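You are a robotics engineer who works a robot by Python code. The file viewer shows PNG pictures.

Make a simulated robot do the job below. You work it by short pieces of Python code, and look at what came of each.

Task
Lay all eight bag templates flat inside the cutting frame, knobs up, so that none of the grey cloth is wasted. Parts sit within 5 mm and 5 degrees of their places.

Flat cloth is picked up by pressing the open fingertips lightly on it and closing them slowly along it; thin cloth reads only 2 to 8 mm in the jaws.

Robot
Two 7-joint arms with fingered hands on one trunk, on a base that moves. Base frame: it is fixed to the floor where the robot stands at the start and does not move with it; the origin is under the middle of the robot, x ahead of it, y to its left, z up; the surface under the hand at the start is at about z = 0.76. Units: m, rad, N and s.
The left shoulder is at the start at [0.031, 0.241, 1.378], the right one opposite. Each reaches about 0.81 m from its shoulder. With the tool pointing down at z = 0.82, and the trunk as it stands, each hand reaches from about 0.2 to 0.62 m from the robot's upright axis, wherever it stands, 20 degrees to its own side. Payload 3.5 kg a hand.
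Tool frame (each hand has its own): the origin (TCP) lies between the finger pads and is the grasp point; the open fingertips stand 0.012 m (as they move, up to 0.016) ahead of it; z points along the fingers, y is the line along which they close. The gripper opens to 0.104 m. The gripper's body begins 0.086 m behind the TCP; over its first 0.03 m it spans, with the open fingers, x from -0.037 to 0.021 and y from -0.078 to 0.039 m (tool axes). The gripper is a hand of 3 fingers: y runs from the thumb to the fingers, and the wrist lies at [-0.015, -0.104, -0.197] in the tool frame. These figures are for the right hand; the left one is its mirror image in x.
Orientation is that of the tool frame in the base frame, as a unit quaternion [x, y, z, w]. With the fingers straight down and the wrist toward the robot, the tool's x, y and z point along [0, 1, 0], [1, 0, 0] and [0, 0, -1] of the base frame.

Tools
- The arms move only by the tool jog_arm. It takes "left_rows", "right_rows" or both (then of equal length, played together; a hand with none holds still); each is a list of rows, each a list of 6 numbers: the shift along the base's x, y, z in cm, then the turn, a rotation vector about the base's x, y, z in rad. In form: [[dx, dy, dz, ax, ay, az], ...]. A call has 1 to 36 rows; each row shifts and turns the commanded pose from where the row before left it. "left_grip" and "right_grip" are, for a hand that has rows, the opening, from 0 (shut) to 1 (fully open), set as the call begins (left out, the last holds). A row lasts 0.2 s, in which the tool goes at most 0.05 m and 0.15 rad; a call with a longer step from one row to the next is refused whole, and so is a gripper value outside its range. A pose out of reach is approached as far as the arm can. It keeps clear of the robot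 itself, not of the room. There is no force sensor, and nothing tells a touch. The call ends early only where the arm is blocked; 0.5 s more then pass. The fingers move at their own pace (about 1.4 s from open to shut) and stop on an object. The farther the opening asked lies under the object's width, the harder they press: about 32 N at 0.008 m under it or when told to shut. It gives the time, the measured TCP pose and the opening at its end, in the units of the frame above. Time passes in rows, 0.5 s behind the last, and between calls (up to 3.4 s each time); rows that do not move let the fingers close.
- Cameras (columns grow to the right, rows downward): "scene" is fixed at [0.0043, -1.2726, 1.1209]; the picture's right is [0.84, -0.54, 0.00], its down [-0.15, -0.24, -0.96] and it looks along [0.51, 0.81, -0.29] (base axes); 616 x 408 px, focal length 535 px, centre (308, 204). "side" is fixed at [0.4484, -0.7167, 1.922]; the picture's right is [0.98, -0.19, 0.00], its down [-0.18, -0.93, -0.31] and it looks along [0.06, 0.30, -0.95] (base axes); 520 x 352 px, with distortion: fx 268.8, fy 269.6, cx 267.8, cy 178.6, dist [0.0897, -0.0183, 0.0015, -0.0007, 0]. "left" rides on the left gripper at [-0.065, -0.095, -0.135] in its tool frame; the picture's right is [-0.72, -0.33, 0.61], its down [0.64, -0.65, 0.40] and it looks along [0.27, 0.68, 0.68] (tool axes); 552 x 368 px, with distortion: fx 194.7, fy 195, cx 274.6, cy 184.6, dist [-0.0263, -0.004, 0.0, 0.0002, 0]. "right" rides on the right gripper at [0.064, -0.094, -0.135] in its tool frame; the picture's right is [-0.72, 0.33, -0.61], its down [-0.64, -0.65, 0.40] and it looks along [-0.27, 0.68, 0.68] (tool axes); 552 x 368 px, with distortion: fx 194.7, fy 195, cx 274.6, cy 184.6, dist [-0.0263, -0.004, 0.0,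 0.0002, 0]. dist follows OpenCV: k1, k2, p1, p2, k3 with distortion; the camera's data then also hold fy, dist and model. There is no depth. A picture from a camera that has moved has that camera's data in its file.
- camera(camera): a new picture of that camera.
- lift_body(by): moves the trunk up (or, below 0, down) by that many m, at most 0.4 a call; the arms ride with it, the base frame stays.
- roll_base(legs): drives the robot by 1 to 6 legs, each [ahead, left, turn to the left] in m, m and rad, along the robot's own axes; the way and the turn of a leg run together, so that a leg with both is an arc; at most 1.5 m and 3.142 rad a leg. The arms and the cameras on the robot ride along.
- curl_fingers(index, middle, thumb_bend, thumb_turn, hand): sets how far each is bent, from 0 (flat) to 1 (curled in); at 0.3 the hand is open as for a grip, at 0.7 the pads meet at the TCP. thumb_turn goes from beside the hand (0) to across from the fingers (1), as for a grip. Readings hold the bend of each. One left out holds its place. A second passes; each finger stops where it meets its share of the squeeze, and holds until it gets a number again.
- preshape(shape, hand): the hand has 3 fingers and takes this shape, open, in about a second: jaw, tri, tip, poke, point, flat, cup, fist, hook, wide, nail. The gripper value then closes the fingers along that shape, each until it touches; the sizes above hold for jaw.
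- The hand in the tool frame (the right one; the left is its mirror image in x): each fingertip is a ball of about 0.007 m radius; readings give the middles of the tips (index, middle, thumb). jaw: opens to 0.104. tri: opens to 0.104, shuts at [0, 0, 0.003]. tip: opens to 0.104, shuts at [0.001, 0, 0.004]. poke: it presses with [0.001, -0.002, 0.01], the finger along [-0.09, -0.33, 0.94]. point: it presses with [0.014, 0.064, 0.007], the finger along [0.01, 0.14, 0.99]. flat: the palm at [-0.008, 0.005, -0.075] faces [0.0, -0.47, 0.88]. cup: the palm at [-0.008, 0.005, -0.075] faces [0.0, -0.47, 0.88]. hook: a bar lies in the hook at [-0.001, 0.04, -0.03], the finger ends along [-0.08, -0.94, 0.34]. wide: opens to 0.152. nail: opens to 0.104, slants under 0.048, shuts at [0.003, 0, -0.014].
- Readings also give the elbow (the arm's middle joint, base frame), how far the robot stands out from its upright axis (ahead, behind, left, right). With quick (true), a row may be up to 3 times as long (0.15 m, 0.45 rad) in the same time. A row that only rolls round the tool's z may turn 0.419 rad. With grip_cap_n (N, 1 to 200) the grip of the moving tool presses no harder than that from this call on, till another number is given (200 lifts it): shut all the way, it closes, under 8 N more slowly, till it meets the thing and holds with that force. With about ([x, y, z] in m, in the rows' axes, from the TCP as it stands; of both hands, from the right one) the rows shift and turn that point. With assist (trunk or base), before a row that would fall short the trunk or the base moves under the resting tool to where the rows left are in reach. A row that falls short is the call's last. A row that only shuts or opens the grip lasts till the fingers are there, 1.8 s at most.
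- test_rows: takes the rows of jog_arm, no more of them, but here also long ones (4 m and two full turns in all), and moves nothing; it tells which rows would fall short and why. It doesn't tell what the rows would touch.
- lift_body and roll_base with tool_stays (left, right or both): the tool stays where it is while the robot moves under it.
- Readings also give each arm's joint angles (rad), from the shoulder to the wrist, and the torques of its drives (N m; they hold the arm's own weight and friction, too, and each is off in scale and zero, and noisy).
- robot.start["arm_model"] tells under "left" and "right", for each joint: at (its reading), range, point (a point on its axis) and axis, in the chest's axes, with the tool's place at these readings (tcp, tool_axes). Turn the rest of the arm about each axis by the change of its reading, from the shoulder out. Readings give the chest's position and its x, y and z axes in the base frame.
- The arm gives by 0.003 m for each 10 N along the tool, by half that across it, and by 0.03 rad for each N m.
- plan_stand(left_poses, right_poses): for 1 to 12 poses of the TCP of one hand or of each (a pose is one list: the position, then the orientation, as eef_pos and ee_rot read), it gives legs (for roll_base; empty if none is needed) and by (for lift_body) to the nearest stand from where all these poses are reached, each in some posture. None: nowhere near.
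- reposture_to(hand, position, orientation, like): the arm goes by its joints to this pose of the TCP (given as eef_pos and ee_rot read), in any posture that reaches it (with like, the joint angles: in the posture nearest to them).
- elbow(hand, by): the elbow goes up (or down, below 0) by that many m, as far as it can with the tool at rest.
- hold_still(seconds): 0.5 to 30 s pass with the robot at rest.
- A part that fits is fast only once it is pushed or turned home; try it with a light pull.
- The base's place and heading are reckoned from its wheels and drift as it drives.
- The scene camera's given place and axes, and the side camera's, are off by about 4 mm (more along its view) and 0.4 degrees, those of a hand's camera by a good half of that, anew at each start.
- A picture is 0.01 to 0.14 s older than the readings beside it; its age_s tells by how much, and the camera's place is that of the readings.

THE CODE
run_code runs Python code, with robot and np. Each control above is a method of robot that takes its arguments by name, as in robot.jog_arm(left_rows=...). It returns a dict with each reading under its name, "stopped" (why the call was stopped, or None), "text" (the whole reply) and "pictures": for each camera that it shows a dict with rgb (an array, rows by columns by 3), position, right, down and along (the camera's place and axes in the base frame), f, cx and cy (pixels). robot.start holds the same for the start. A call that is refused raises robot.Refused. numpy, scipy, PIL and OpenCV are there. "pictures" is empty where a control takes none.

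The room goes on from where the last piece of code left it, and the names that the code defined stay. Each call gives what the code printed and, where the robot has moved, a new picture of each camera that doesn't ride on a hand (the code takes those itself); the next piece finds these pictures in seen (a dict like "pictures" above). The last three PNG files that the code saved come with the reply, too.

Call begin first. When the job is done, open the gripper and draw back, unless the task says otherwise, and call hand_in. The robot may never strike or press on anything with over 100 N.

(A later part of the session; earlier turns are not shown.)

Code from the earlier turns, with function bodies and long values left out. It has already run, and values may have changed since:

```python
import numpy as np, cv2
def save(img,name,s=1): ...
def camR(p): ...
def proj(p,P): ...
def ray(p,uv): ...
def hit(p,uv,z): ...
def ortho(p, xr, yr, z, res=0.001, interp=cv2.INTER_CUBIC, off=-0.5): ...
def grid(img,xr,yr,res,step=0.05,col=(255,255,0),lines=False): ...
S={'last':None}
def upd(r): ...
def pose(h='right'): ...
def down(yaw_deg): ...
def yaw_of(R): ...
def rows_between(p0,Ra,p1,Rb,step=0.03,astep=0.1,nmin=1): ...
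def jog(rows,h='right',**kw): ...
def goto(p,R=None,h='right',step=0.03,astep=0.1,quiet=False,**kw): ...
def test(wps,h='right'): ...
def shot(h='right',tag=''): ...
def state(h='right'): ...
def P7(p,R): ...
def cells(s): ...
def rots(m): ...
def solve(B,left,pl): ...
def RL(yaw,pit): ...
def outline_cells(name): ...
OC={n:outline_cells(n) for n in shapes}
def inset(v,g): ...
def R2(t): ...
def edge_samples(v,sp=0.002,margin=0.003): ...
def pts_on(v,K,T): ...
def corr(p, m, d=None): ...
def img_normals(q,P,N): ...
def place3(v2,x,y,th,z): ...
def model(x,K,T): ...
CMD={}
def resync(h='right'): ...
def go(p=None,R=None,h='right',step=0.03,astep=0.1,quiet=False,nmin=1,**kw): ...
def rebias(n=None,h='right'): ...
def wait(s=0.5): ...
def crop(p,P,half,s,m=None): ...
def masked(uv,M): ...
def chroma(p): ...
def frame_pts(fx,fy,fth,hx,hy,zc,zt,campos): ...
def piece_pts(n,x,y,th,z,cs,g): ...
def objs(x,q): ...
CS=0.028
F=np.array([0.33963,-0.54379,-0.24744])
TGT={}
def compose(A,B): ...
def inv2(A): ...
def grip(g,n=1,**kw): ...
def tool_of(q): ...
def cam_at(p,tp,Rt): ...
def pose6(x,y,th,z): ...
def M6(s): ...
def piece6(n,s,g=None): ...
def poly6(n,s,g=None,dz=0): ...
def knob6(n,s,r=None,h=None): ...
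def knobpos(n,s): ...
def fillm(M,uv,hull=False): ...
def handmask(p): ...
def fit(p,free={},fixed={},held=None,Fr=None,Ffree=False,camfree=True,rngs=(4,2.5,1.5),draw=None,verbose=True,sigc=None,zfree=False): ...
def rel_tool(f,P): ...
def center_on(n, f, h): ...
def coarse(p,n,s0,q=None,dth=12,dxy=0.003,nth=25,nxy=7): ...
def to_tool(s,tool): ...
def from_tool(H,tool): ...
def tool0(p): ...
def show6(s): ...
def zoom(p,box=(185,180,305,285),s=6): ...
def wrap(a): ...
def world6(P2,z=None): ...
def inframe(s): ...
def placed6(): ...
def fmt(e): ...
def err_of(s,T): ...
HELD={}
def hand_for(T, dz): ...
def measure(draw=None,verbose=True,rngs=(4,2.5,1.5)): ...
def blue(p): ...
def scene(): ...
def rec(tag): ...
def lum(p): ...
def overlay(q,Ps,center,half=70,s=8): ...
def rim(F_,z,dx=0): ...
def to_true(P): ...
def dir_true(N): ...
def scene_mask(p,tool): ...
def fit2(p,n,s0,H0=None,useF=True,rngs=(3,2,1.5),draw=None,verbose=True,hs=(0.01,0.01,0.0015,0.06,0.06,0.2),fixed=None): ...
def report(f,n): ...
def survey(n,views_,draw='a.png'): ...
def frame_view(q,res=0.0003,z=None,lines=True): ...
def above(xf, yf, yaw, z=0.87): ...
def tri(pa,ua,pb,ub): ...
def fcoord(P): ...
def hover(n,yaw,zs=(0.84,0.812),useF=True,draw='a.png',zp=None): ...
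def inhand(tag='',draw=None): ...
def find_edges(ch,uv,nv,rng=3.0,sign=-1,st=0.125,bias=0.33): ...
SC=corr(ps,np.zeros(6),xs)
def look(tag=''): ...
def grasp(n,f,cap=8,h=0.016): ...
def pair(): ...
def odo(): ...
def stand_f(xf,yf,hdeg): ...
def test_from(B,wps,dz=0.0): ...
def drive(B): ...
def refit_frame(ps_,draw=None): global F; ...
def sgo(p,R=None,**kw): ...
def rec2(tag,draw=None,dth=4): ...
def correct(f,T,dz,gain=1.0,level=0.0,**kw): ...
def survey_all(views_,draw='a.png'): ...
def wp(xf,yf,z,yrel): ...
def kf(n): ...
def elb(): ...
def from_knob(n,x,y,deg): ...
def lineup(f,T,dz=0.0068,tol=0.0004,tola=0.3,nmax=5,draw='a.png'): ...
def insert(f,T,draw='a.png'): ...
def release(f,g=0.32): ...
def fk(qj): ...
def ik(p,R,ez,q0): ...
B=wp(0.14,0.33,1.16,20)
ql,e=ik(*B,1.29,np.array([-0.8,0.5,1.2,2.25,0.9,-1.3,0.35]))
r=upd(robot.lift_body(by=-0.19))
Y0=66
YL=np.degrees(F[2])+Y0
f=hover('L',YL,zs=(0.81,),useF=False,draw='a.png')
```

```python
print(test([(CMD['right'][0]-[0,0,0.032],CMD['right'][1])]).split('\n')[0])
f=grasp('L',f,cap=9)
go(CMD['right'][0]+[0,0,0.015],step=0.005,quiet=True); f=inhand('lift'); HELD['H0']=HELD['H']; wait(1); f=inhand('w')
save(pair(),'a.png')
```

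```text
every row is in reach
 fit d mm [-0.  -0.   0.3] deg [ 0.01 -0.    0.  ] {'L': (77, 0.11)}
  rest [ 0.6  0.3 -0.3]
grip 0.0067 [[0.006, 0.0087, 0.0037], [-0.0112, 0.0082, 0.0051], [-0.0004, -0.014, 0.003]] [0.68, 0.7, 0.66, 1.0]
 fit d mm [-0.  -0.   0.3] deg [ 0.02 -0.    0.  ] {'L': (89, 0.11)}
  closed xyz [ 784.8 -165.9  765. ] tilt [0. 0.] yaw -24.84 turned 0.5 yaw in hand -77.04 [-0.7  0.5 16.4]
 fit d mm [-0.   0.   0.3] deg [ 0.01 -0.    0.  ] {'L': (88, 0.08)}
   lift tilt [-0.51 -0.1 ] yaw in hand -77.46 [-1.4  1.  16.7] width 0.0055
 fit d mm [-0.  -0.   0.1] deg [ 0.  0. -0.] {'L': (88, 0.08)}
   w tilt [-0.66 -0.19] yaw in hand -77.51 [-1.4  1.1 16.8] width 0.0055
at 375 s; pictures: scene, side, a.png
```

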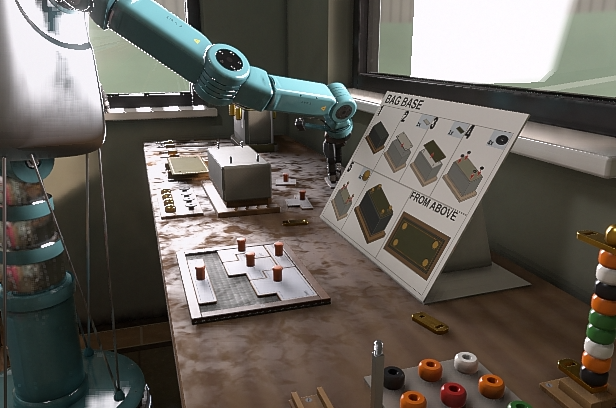

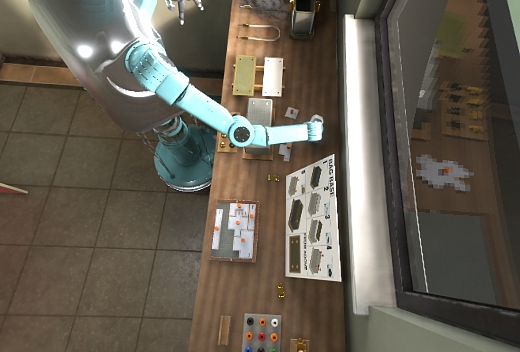

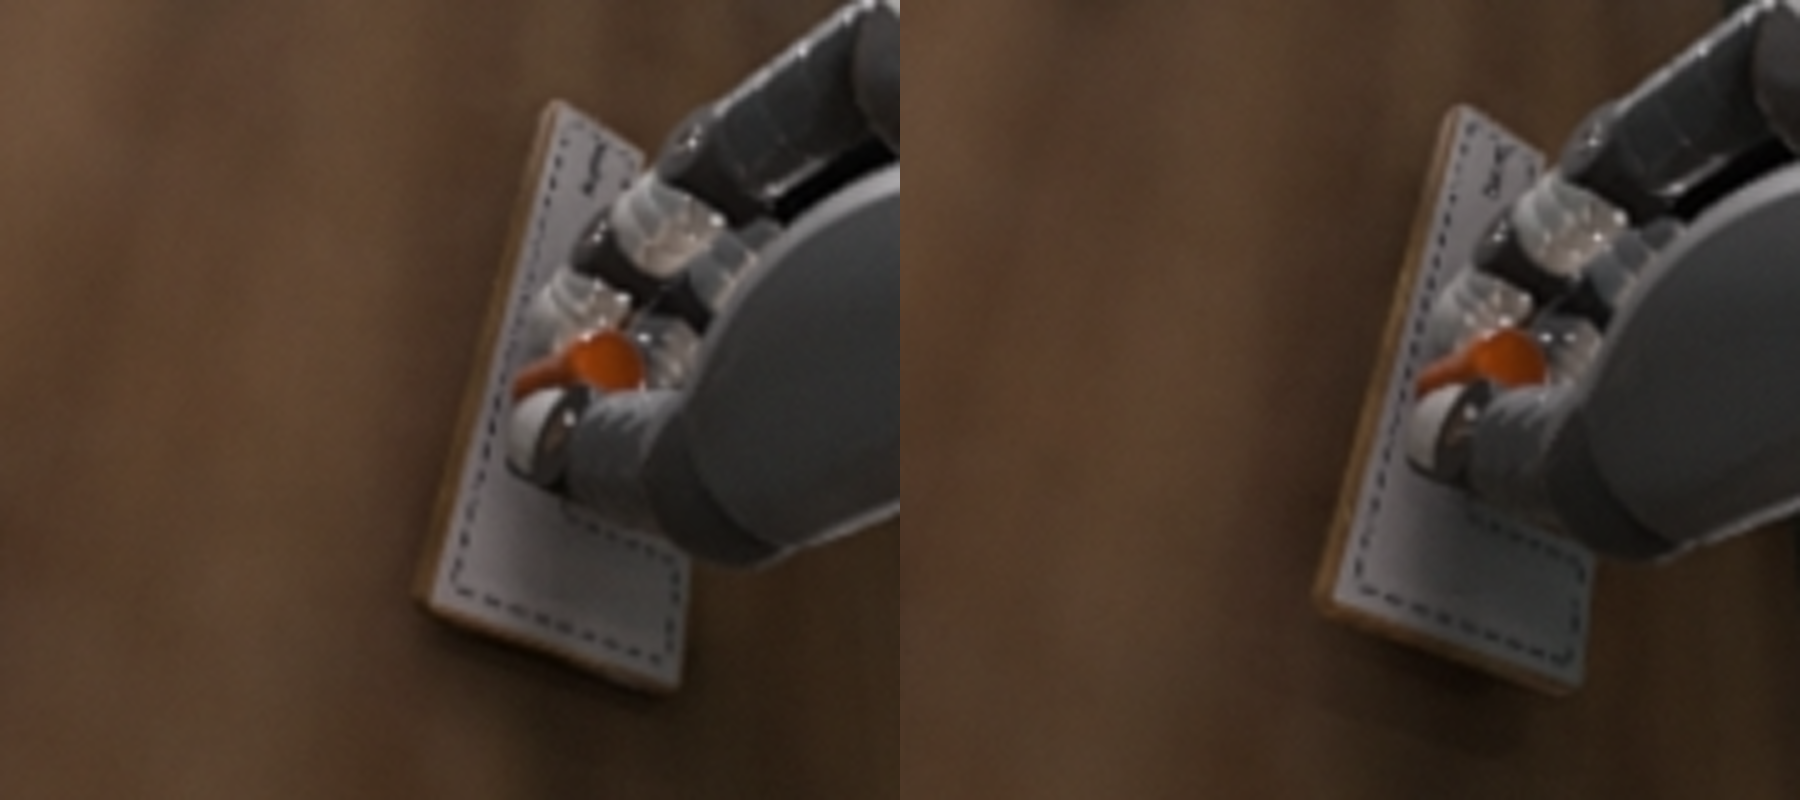

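```python
HELD['H0']=HELD['H']
T=TGT['L']+[-0.0002,-0.0003,0]
tp,R=hand_for(T,0.04); print(tp,yaw_of(R))
wps=[wp(0.32,0.459,0.84,Y0),wp(0.25,0.42,0.93,Y0),wp(0.13,0.22,0.93,0),wp(0.02,0.10,0.87,-75),(tp,R),(tp-[0,0,0.042],R)]
t=test(wps); print(t); assert t.startswith('every')
for w in wps[:-1]: sgo(*w,step=0.02,astep=0.07,quiet=True); print(elb(),S['last']['right_grip_width'],S['last']['right_joint angles'])
f=rec2('L 40',dth=12,draw='b.png')
correct(f,T,0.012,step=0.008,level=0.6); f=rec2('L 12',draw='a.png')
```

```text
[ 0.31992318 -0.4635676   0.82664854] -116.26442048131453
every row is in reach
right fingertips at the last pose, as now bent (base frame): [[0.321, -0.475, 0.78], [0.306, -0.466, 0.781], [0.325, -0.453, 0.781]]
[0.025 0.283 1.07 ] 0.0055 [0.531, 0.873, -0.124, 0.995, 1.349, -1.1, -0.944]
[-0.021  0.179  1.116] 0.005 [-0.066, 1.141, 0.279, 1.592, 1.503, -1.115, -0.614]
[-0.241  0.151  1.047] 0.005 [-0.691, 0.464, 1.117, 2.203, 0.803, -1.297, 0.272]
[-0.284  0.238  0.988] 0.0047 [-0.492, 0.124, 1.155, 2.197, 0.031, -1.676, 1.061]
[-0.284  0.276  0.968] 0.0047 [-0.386, 0.019, 1.223, 2.063, -0.173, -1.742, 1.309]
L 40 cmd z 0.8266 tool z 0.8282  L err (0.47, 0.48 mm, 2.22 deg) seat 41.4 tilt(frame axes) [ 1.83 -1.46] yaw in hand 285.06 knob in tool [-1.1  0.5 16.3]
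L 12 cmd z 0.7968 tool z 0.7983  L err (0.25, -0.26 mm, 0.39 deg) seat 12.0 tilt(frame axes) [ 1.09 -1.54] yaw in hand 285.17 knob in tool [-0.8  0.4 15.9]
at 391 s; pictures: scene, side, b.png, a.png
```

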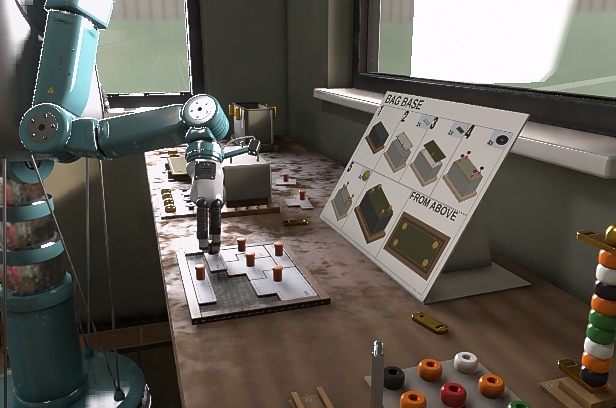

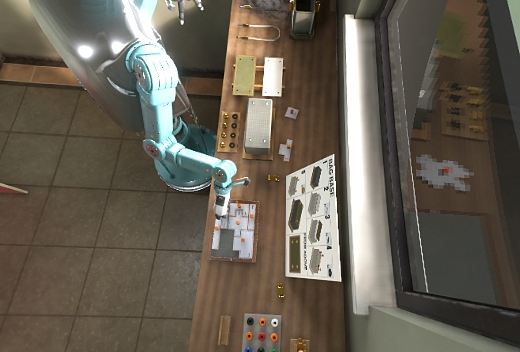

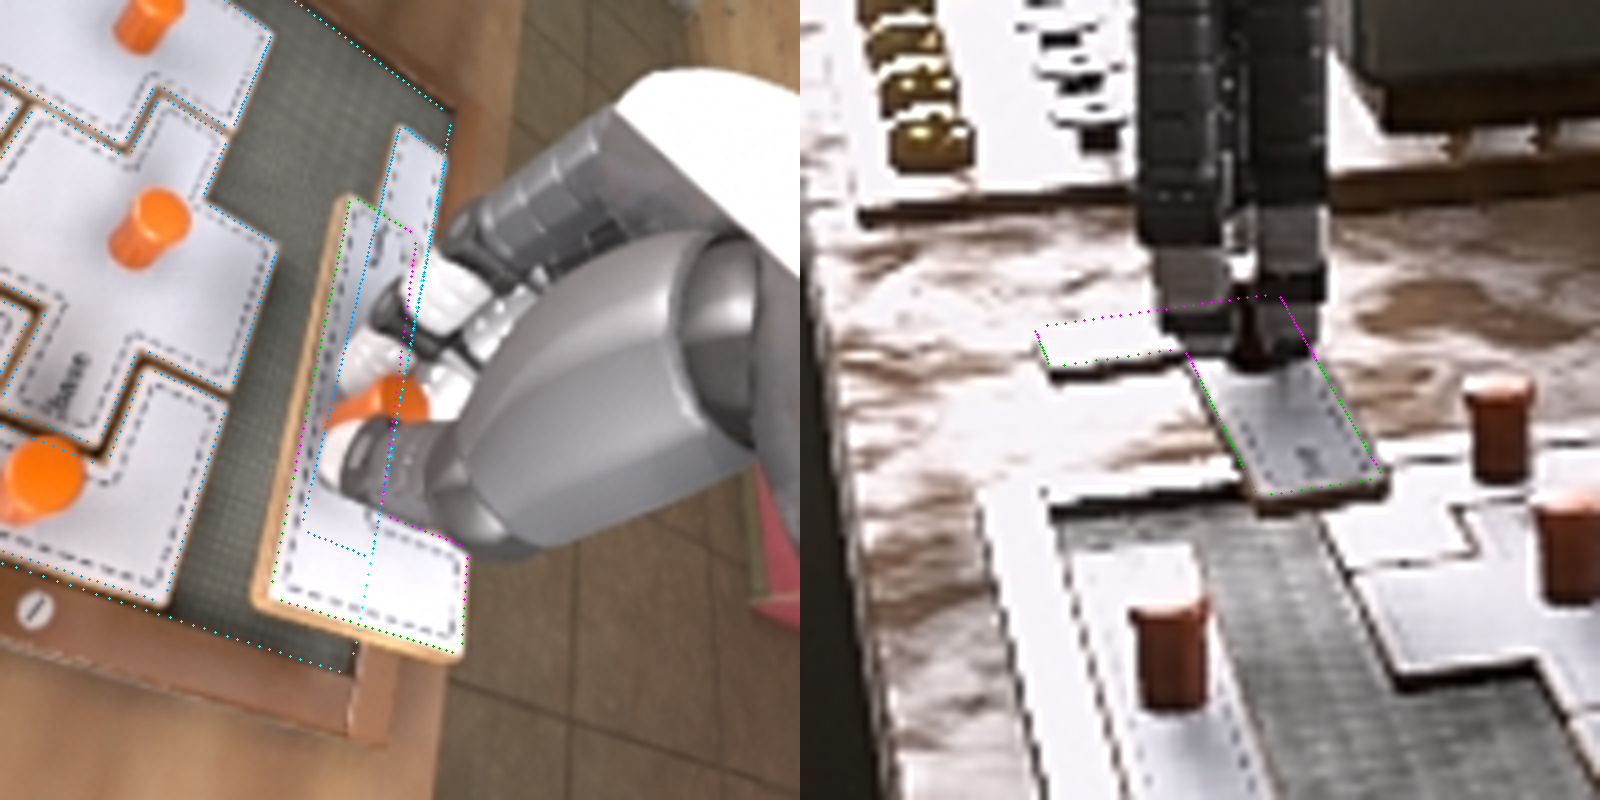

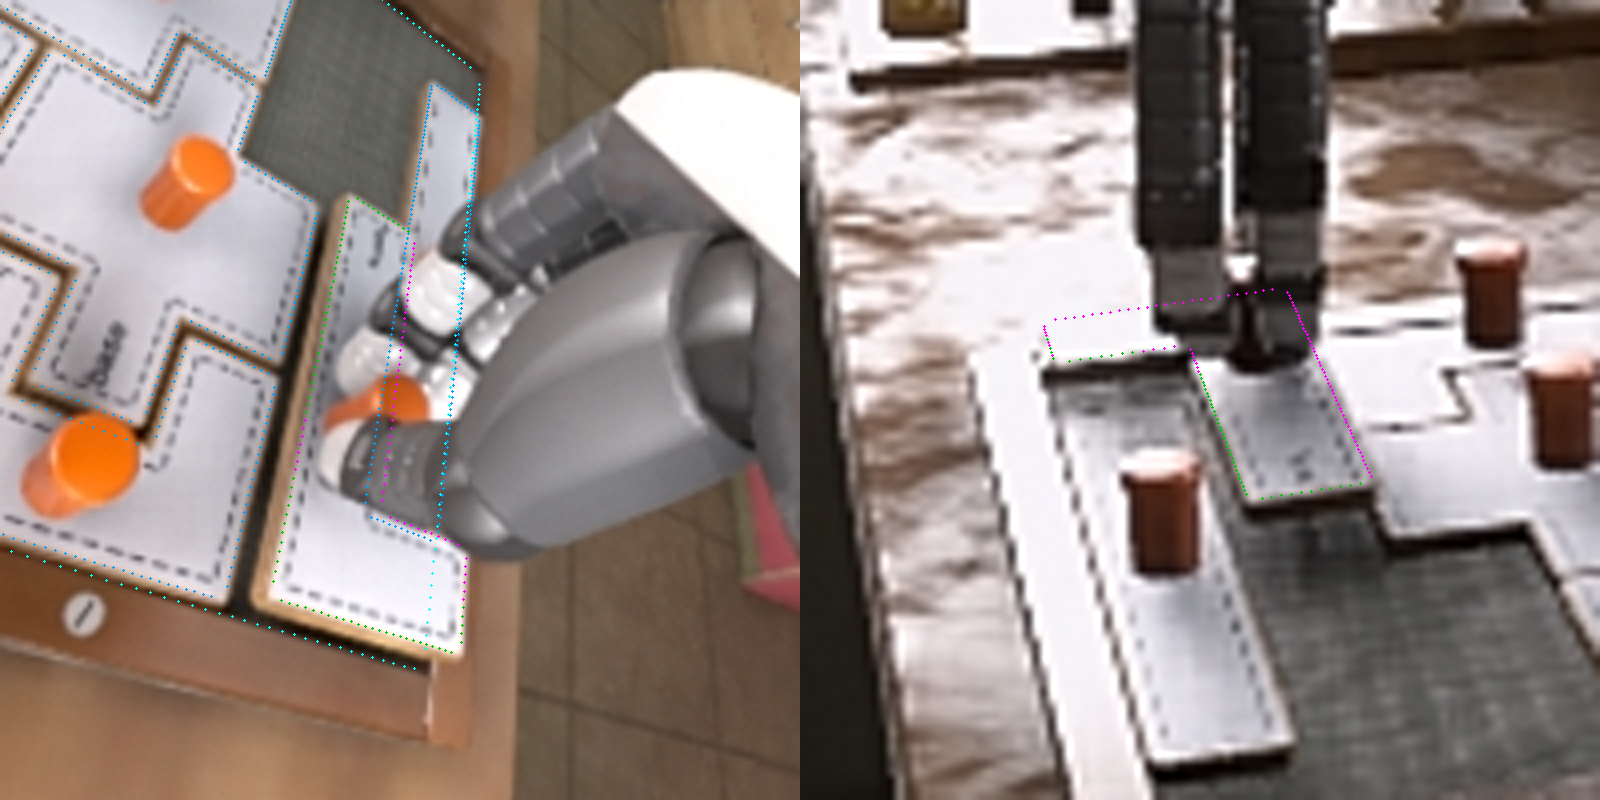

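```python
T=TGT['L']+[-0.0001,-0.00035,0]
f,ok=lineup(f,T,draw='a.png'); print(ok)
if ok: f=insert(f,T,draw='b.png')
```

```text
L line cmd z 0.7911 tool z 0.7926  L err (0.04, -0.89 mm, 0.15 deg) seat 6.7 tilt(frame axes) [ 0.45 -0.42] yaw in hand 285.19 knob in tool [-1.   0.3 16.1]
L line cmd z 0.7912 tool z 0.7925  L err (-0.08, -0.85 mm, 0.09 deg) seat 6.6 tilt(frame axes) [ 0.56 -0.46] yaw in hand 285.14 knob in tool [-0.9  0.4 16. ]
L line cmd z 0.7914 tool z 0.7924  L err (-0.28, 0.86 mm, -2.73 deg) seat 6.8 tilt(frame axes) [0.03 0.17] yaw in hand 282.30 knob in tool [-0.8  0.3 16. ]
L line cmd z 0.7914 tool z 0.7926  L err (-0.81, -0.04 mm, -2.32 deg) seat 7.2 tilt(frame axes) [0.6  1.04] yaw in hand 281.20 knob in tool [-1.   0.2 15.9]
L line cmd z 0.7912 tool z 0.7923  L err (-0.06, 0.05 mm, 0.65 deg) seat 7.1 tilt(frame axes) [-0.48  0.13] yaw in hand 282.64 knob in tool [-1.2  0.  15.7]
False
at 396 s; pictures: scene, side, a.png
```

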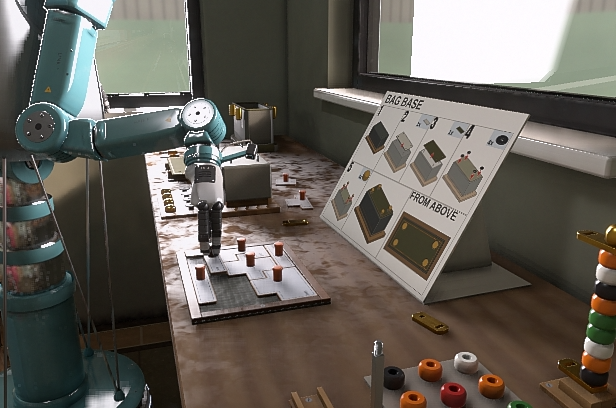

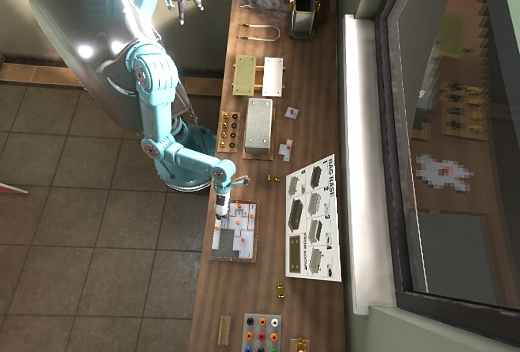

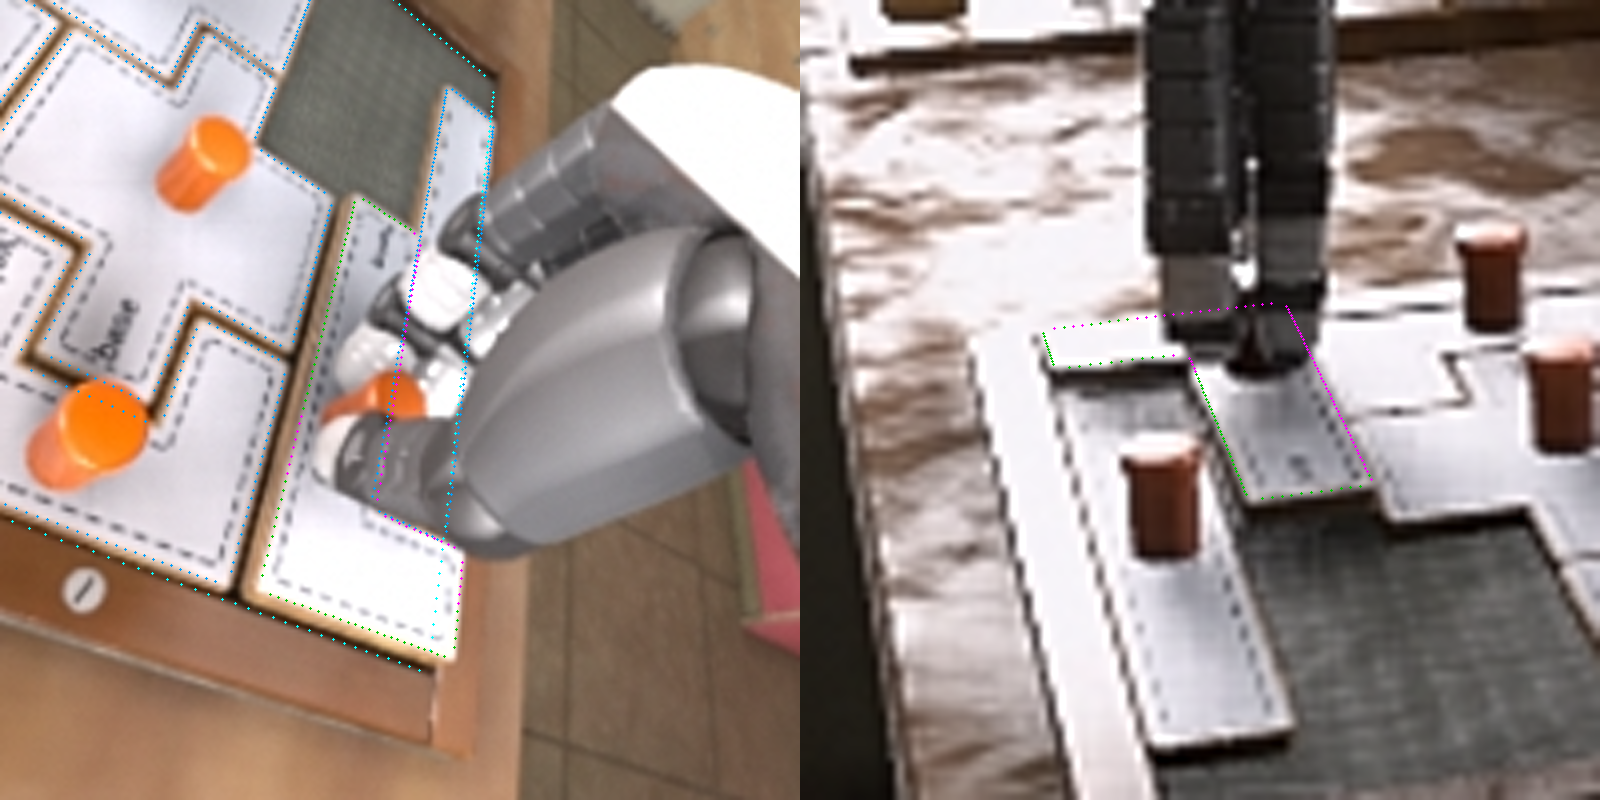

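```python
f,ok=lineup(f,T,tol=0.00055,tola=0.35,draw='a.png'); print(ok)
if ok: f=insert(f,T,draw='b.png')
```

```text
L line cmd z 0.7908 tool z 0.7912  L err (-0.79, -0.88 mm, 0.68 deg) seat 6.1 tilt(frame axes) [-0.21  0.24] yaw in hand 282.71 knob in tool [-1.5  0.1 15.5]
L line cmd z 0.7915 tool z 0.7924  L err (0.05, -1.03 mm, -0.04 deg) seat 7.0 tilt(frame axes) [-0.84 -0.43] yaw in hand 282.71 knob in tool [-1.5  0.3 15.9]
L line cmd z 0.7914 tool z 0.7922  L err (0.12, -0.90 mm, 0.81 deg) seat 6.8 tilt(frame axes) [-0.44 -0.49] yaw in hand 283.58 knob in tool [-1.5  0.3 15.8]
L line cmd z 0.7915 tool z 0.7923  L err (-0.66, -0.43 mm, 1.79 deg) seat 6.3 tilt(frame axes) [ 2.01 -0.47] yaw in hand 285.03 knob in tool [-1.6  0.1 15.7]
L line cmd z 0.7915 tool z 0.7932  L err (-0.02, -0.57 mm, 0.88 deg) seat 7.6 tilt(frame axes) [0.53 0.14] yaw in hand 285.14 knob in tool [-1.7  0.2 15.9]
False
at 402 s; pictures: scene, side, a.png
```

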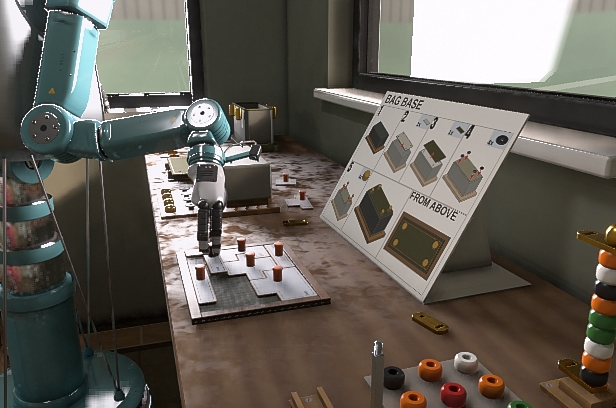

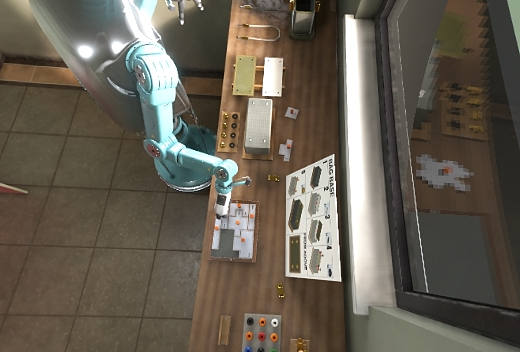

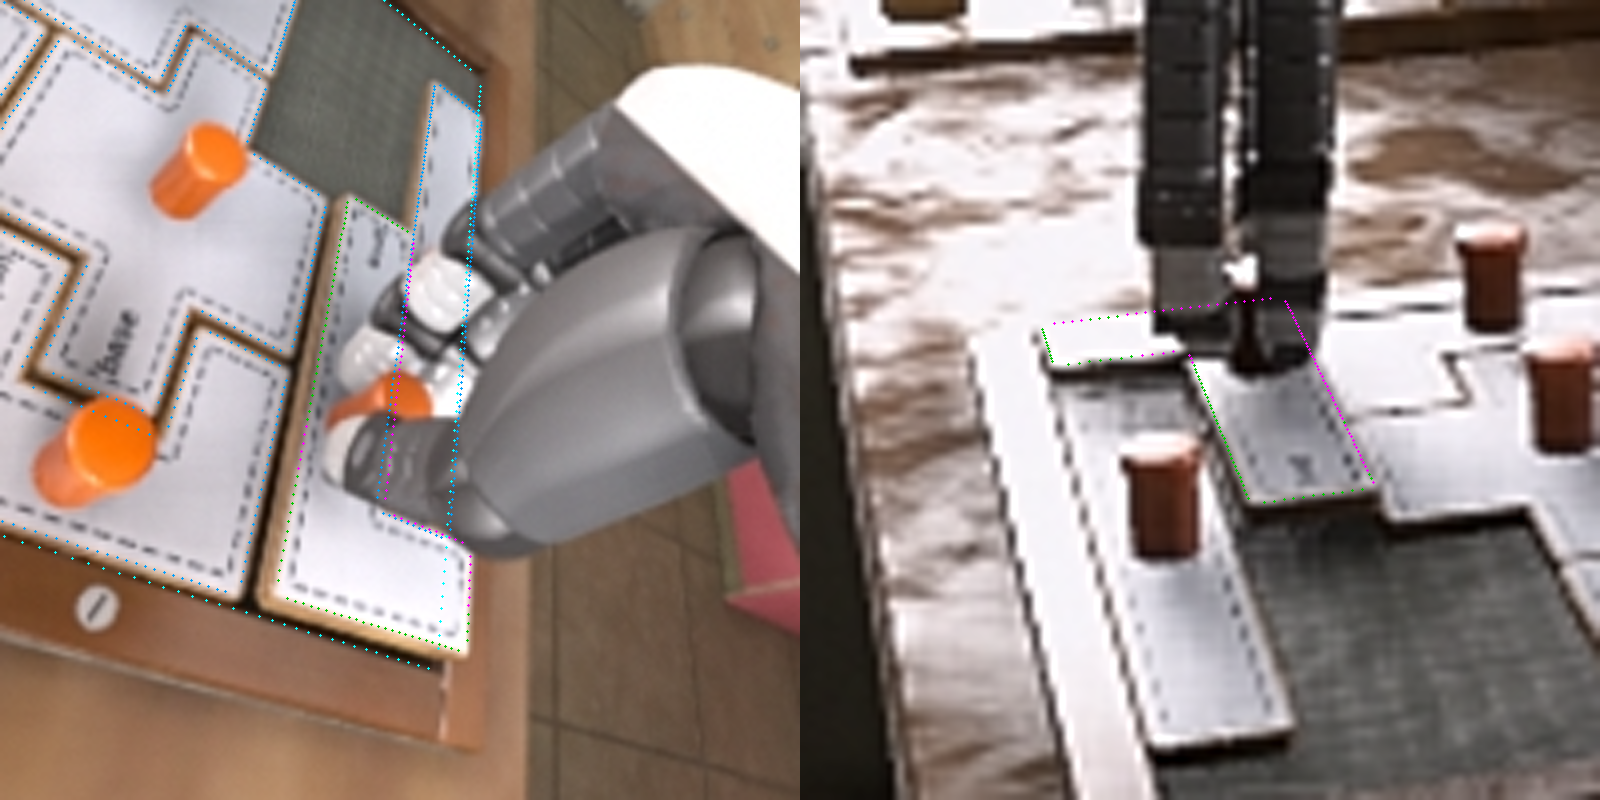

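```python
def corner_err(f,T):
    n=HELD['n']; a=inframe(f['O'][n]); v=OC[n]*CS
    return np.abs((v@R2(a[2]).T+a[:2])-(v@R2(T[2]).T+T[:2])).max()
def lineup2(f,T,dz=0.0064,tol=0.0008,nmax=6,draw='a.png'):
    n=HELD['n']
    for i in range(nmax):
        s=f['O'][n]
        correct(f,T,dz,gain=0.85,level=0.6 if np.degrees(np.abs(s[3:5]).max())>1.0 else 0,step=0.004); f=rec2(n+' line'); s=f['O'][n]
        c=corner_err(f,T); print('   corner %.2f mm'%(c*1000))
        if c<tol and np.degrees(np.abs(s[3:5]).max())<1.3: save(f['im'],draw); return f,True
    save(f['im'],draw); return f,False
f,ok=lineup2(f,T,draw='a.png'); print(ok)
if ok: f=insert(f,T,draw='b.png')
```

```text
L line cmd z 0.7904 tool z 0.7912  L err (-0.20, -0.20 mm, -0.12 deg) seat 5.6 tilt(frame axes) [0.55 0.19] yaw in hand 285.15 knob in tool [-1.7  0.2 15.9]
   corner 0.21 mm
True
L 2.5 cmd z 0.7872 tool z 0.7883  L err (0.72, -0.21 mm, 0.46 deg) seat 3.1 tilt(frame axes) [0.29 1.82] yaw in hand 285.71 knob in tool [-1.9  0.2 16. ]
L 0 cmd z 0.7837 tool z 0.7859  L err (0.47, 0.35 mm, 0.34 deg) seat 0.6 tilt(frame axes) [0.26 0.42] yaw in hand 285.51 knob in tool [-1.4 -0.2 15.7]
at 405 s; pictures: scene, side, a.png, b.png
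```

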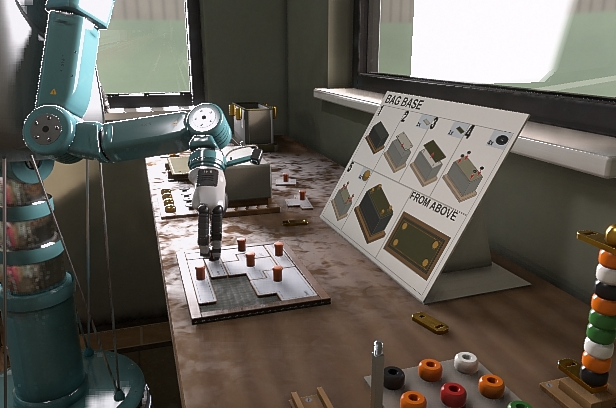

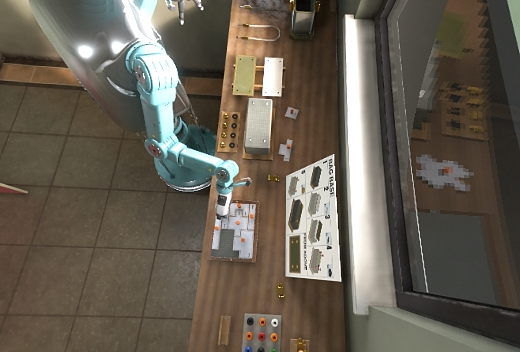

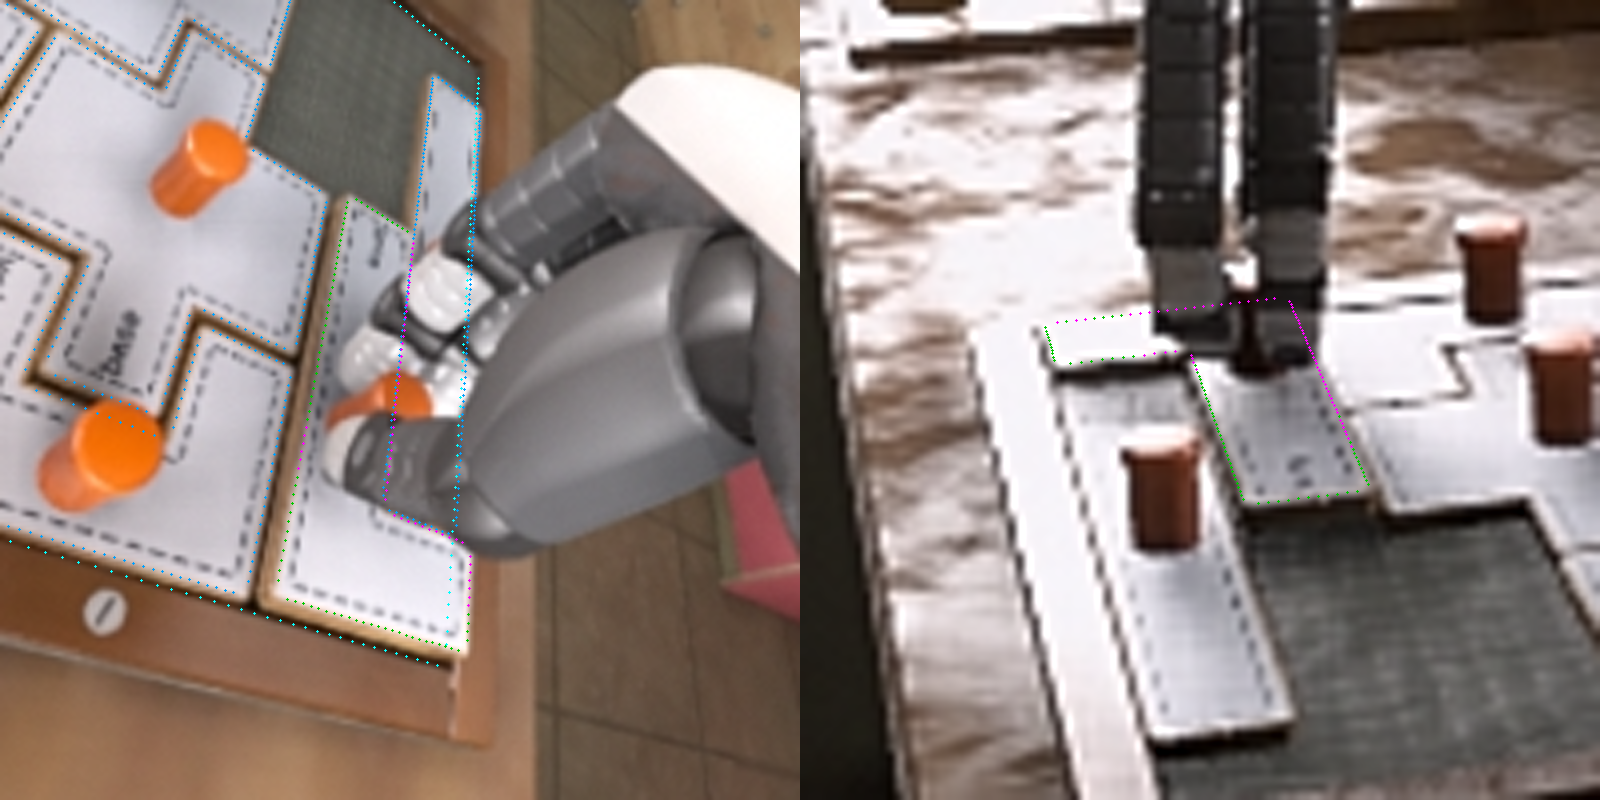

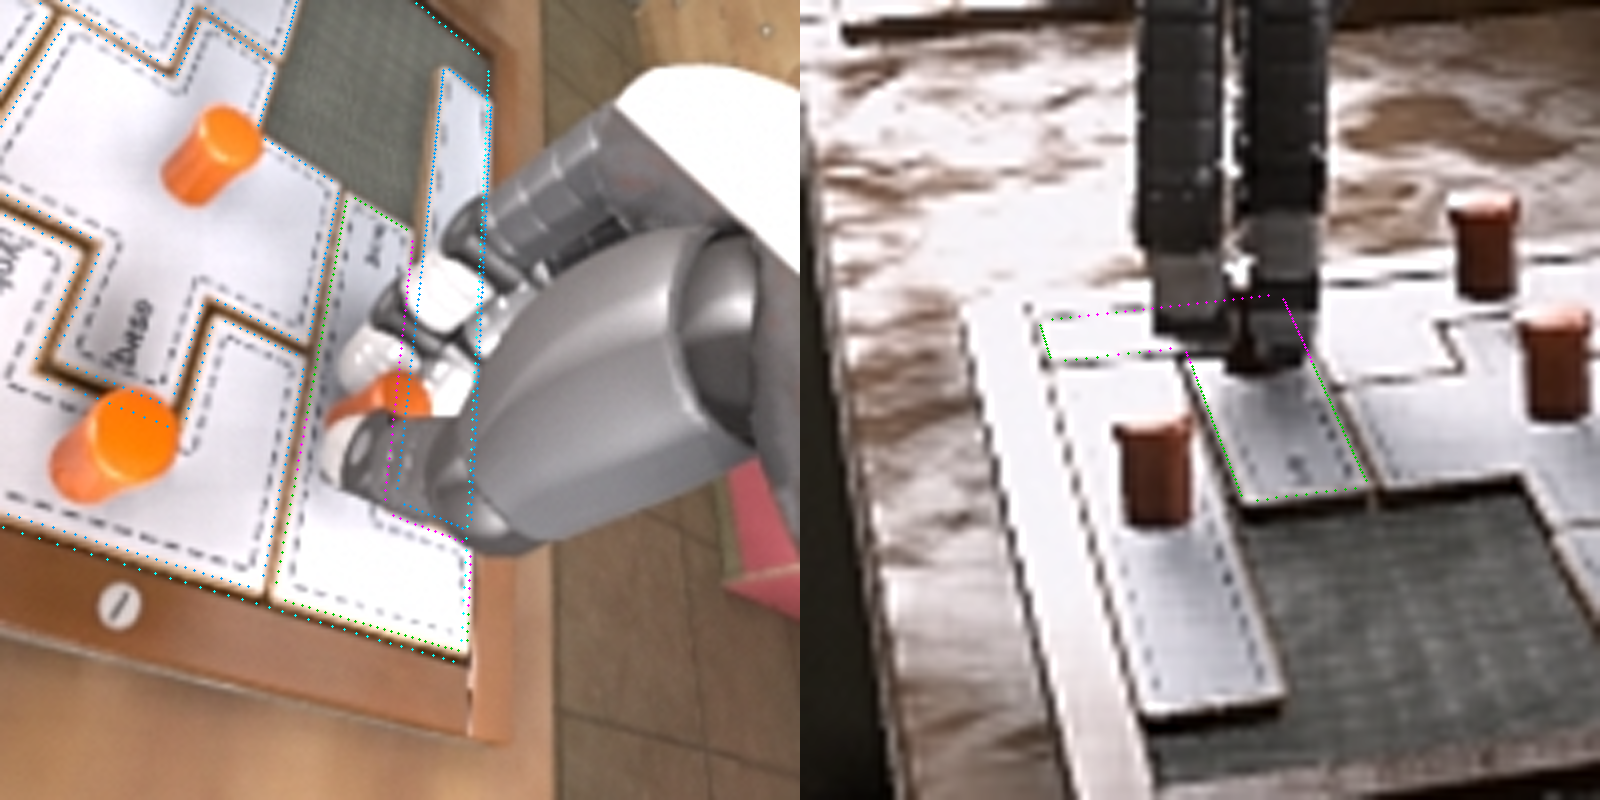

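```python
release(f)
sgo(*wp(0.0,0.02,0.88,-50),quiet=True)
survey_all([above(-0.04,0.05,-50,0.90),above(-0.05,0.02,-15,0.90)],draw='a.png'); print(elb(),S['last']['right_joint angles'])
for y0 in (70,80,90):
    y1=y0-82.5
    print(y0,test([wp(0.13,0.22,0.93,20),wp(0.21,0.38,0.93,y0),wp(0.22,0.389,0.777,y0),wp(0.21,0.38,0.93,y0),wp(0.13,0.22,0.93,y0-50),wp(0.03,0.0,0.87,y1),wp(*kf('Ts'),0.83,y1),wp(*kf('Ts'),0.782,y1),wp(*kf('Ts'),0.783,y1+10)]).split('\n')[0])
```

```text
grip 0.0315 [[0.0058, 0.024, 0.0036], [-0.0116, 0.0229, 0.0034], [-0.0008, -0.0239, 0.0029]] [0.57, 0.57, 0.58, 1.0]
 fit d mm [0. 0. 0.] deg [0. 0. 0.] {'I4': (117, 0.1), 'I6': (177, 0.16), 'cross': (160, 0.18), 'U': (133, 0.14), 'Tb': (172, 0.11), 'L': (150, 0.14), 'F': (28, 0.15)}
    {'I4': '(0.58, 0.90 mm, 0.13 deg)', 'I6': '(-0.64, -0.02 mm, -0.33 deg)', 'cross': '(0.43, -0.63 mm, 0.22 deg)', 'U': '(-0.09, 0.16 mm, 0.60 deg)', 'Tb': '(0.46, -0.48 mm, 0.64 deg)', 'L': '(0.48, -0.00 mm, 0.47 deg)'}
 fit d mm [0. 0. 0.] deg [0. 0. 0.] {'I4': (117, 0.06), 'I6': (156, 0.31), 'cross': (160, 0.16), 'U': (132, 0.13), 'Tb': (145, 0.09), 'L': (124, 0.2), 'F': (28, 0.11)}
    {'I4': '(0.53, 0.85 mm, 0.20 deg)', 'I6': '(-0.71, 0.02 mm, -0.37 deg)', 'cross': '(0.36, -0.59 mm, 0.21 deg)', 'U': '(-0.16, 0.14 mm, 0.64 deg)', 'Tb': '(0.52, -0.55 mm, 0.59 deg)', 'L': '(0.68, -0.05 mm, 0.84 deg)'}
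{'I4': '(0.55, 0.87 mm, 0.17 deg)', 'I6': '(-0.68, 0.00 mm, -0.35 deg)', 'cross': '(0.40, -0.61 mm, 0.21 deg)', 'U': '(-0.12, 0.15 mm, 0.62 deg)', 'Tb': '(0.49, -0.51 mm, 0.62 deg)', 'L': '(0.58, -0.03 mm, 0.65 deg)'}
[-0.27   0.13   1.093] [-0.899, 0.454, 1.497, 1.333, 1.436, -1.11, -0.71]
70 every row is in reach
80 every row is in reach
90 right hand would fall short: row 10 (row 10: the arm is stretched; short by 0.001 m and 0.175 rad; the last pose is in reach with the trunk moved by -0.1 m; with assist the robot looks for a place from which the rows are in reach)
at 416 s; pictures: scene, side, a.png
```

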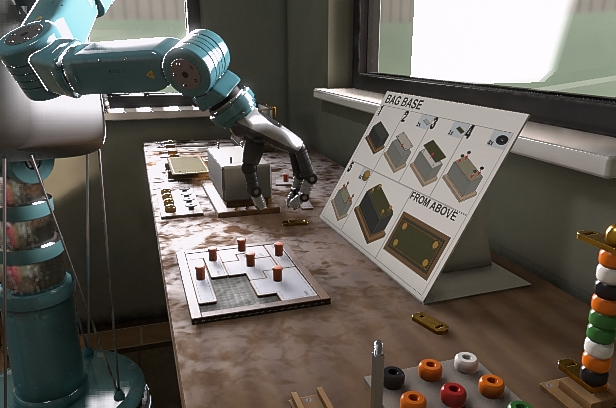

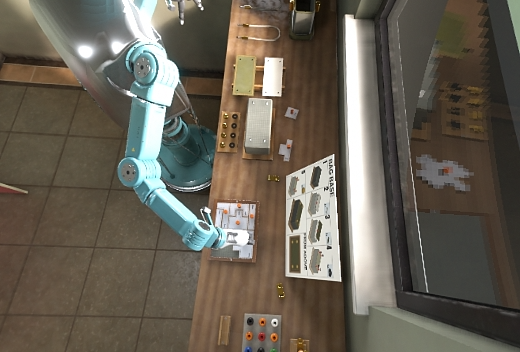

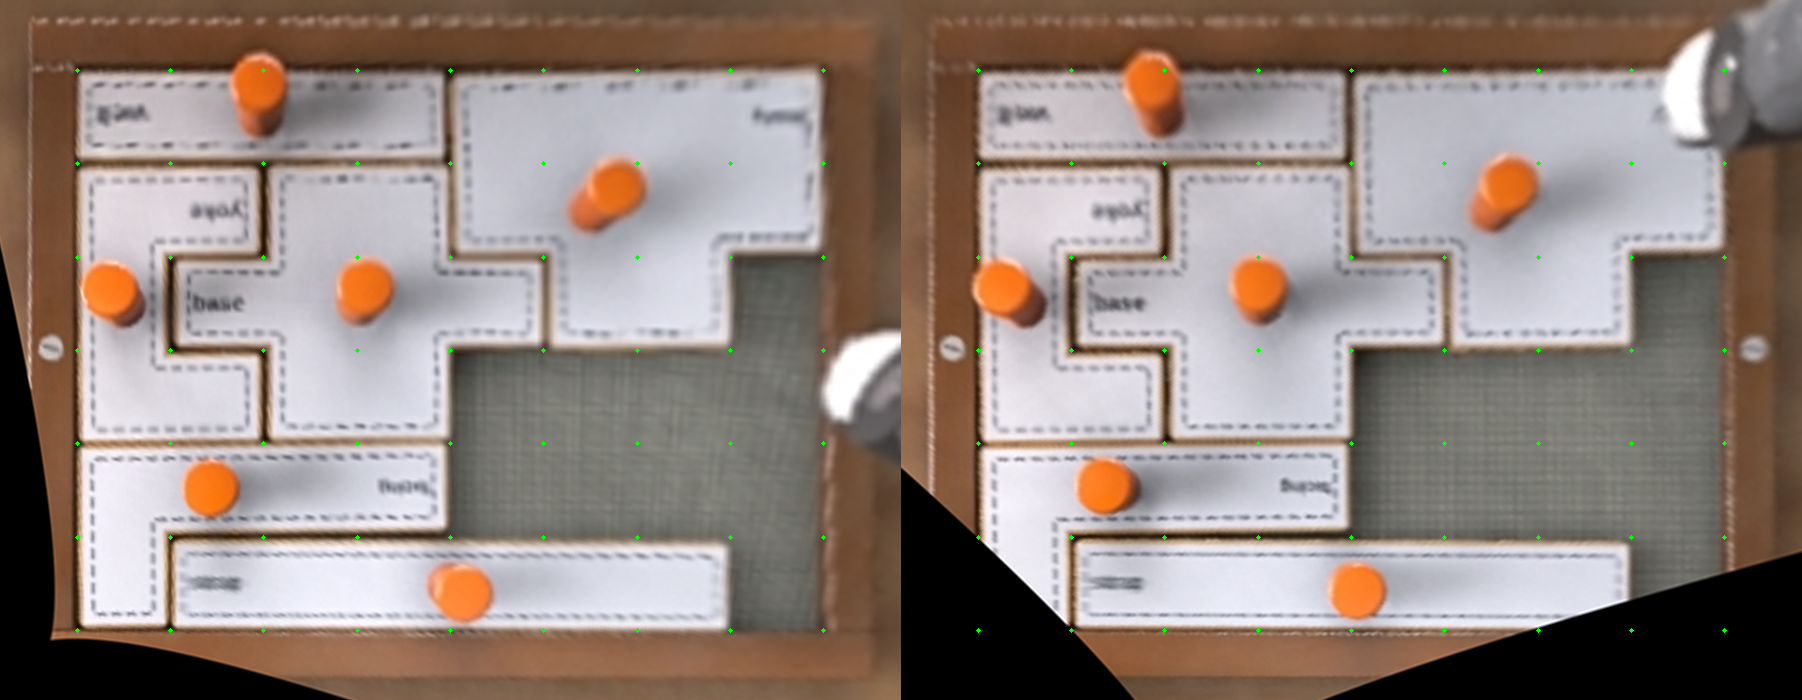

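```python
r=upd(robot.lift_body(by=-0.03,tool_stays='right')); wait(0.5); resync()
Y0=80; YS=np.degrees(F[2])+Y0
for w in [wp(0.10,0.12,0.92,0),wp(0.15,0.24,0.93,30),wp(0.21,0.38,0.93,Y0),wp(0.22,0.389,0.87,Y0)]:
    sgo(*w,step=0.025,quiet=True); print(elb()); assert elb()[2]>0.98
rebias()
f=hover('Ts',YS,zs=(0.835,0.81),useF=False,draw='a.png'); print(elb(),S['last']['right_joint angles'])
sc=scene(); save(crop(dict(SC,rgb=sc['rgb']),[0.6,-0.25,0.87],80,6),'b.png')
```

```text
[-0.272  0.149  1.044]
[-0.2    0.132  1.053]
[-0.046  0.154  1.105]
[-0.034  0.163  1.098]
rebias [-1.29 -1.19  0.37] [ 0.1  -0.01  0.13]
 fit d mm [-0.  -0.   0.4] deg [ 0.02 -0.01 -0.  ] {'Ts': (132, 0.12)}
  moved [-1.1  1. ] 0.15 knob in tool [ 1.9  0.6 70.5]
 fit d mm [-0.  -0.  -0.1] deg [ 0.01 -0.    0.  ] {'Ts': (120, 0.12)}
  moved [0.7 0.2] -0.11 knob in tool [-0.4  0.1 44.9]
[-0.036  0.176  1.074] [-0.19, 1.112, 0.183, 1.438, 1.749, -1.014, -1.131]
at 428 s; pictures: scene, side, a.png, b.png
```

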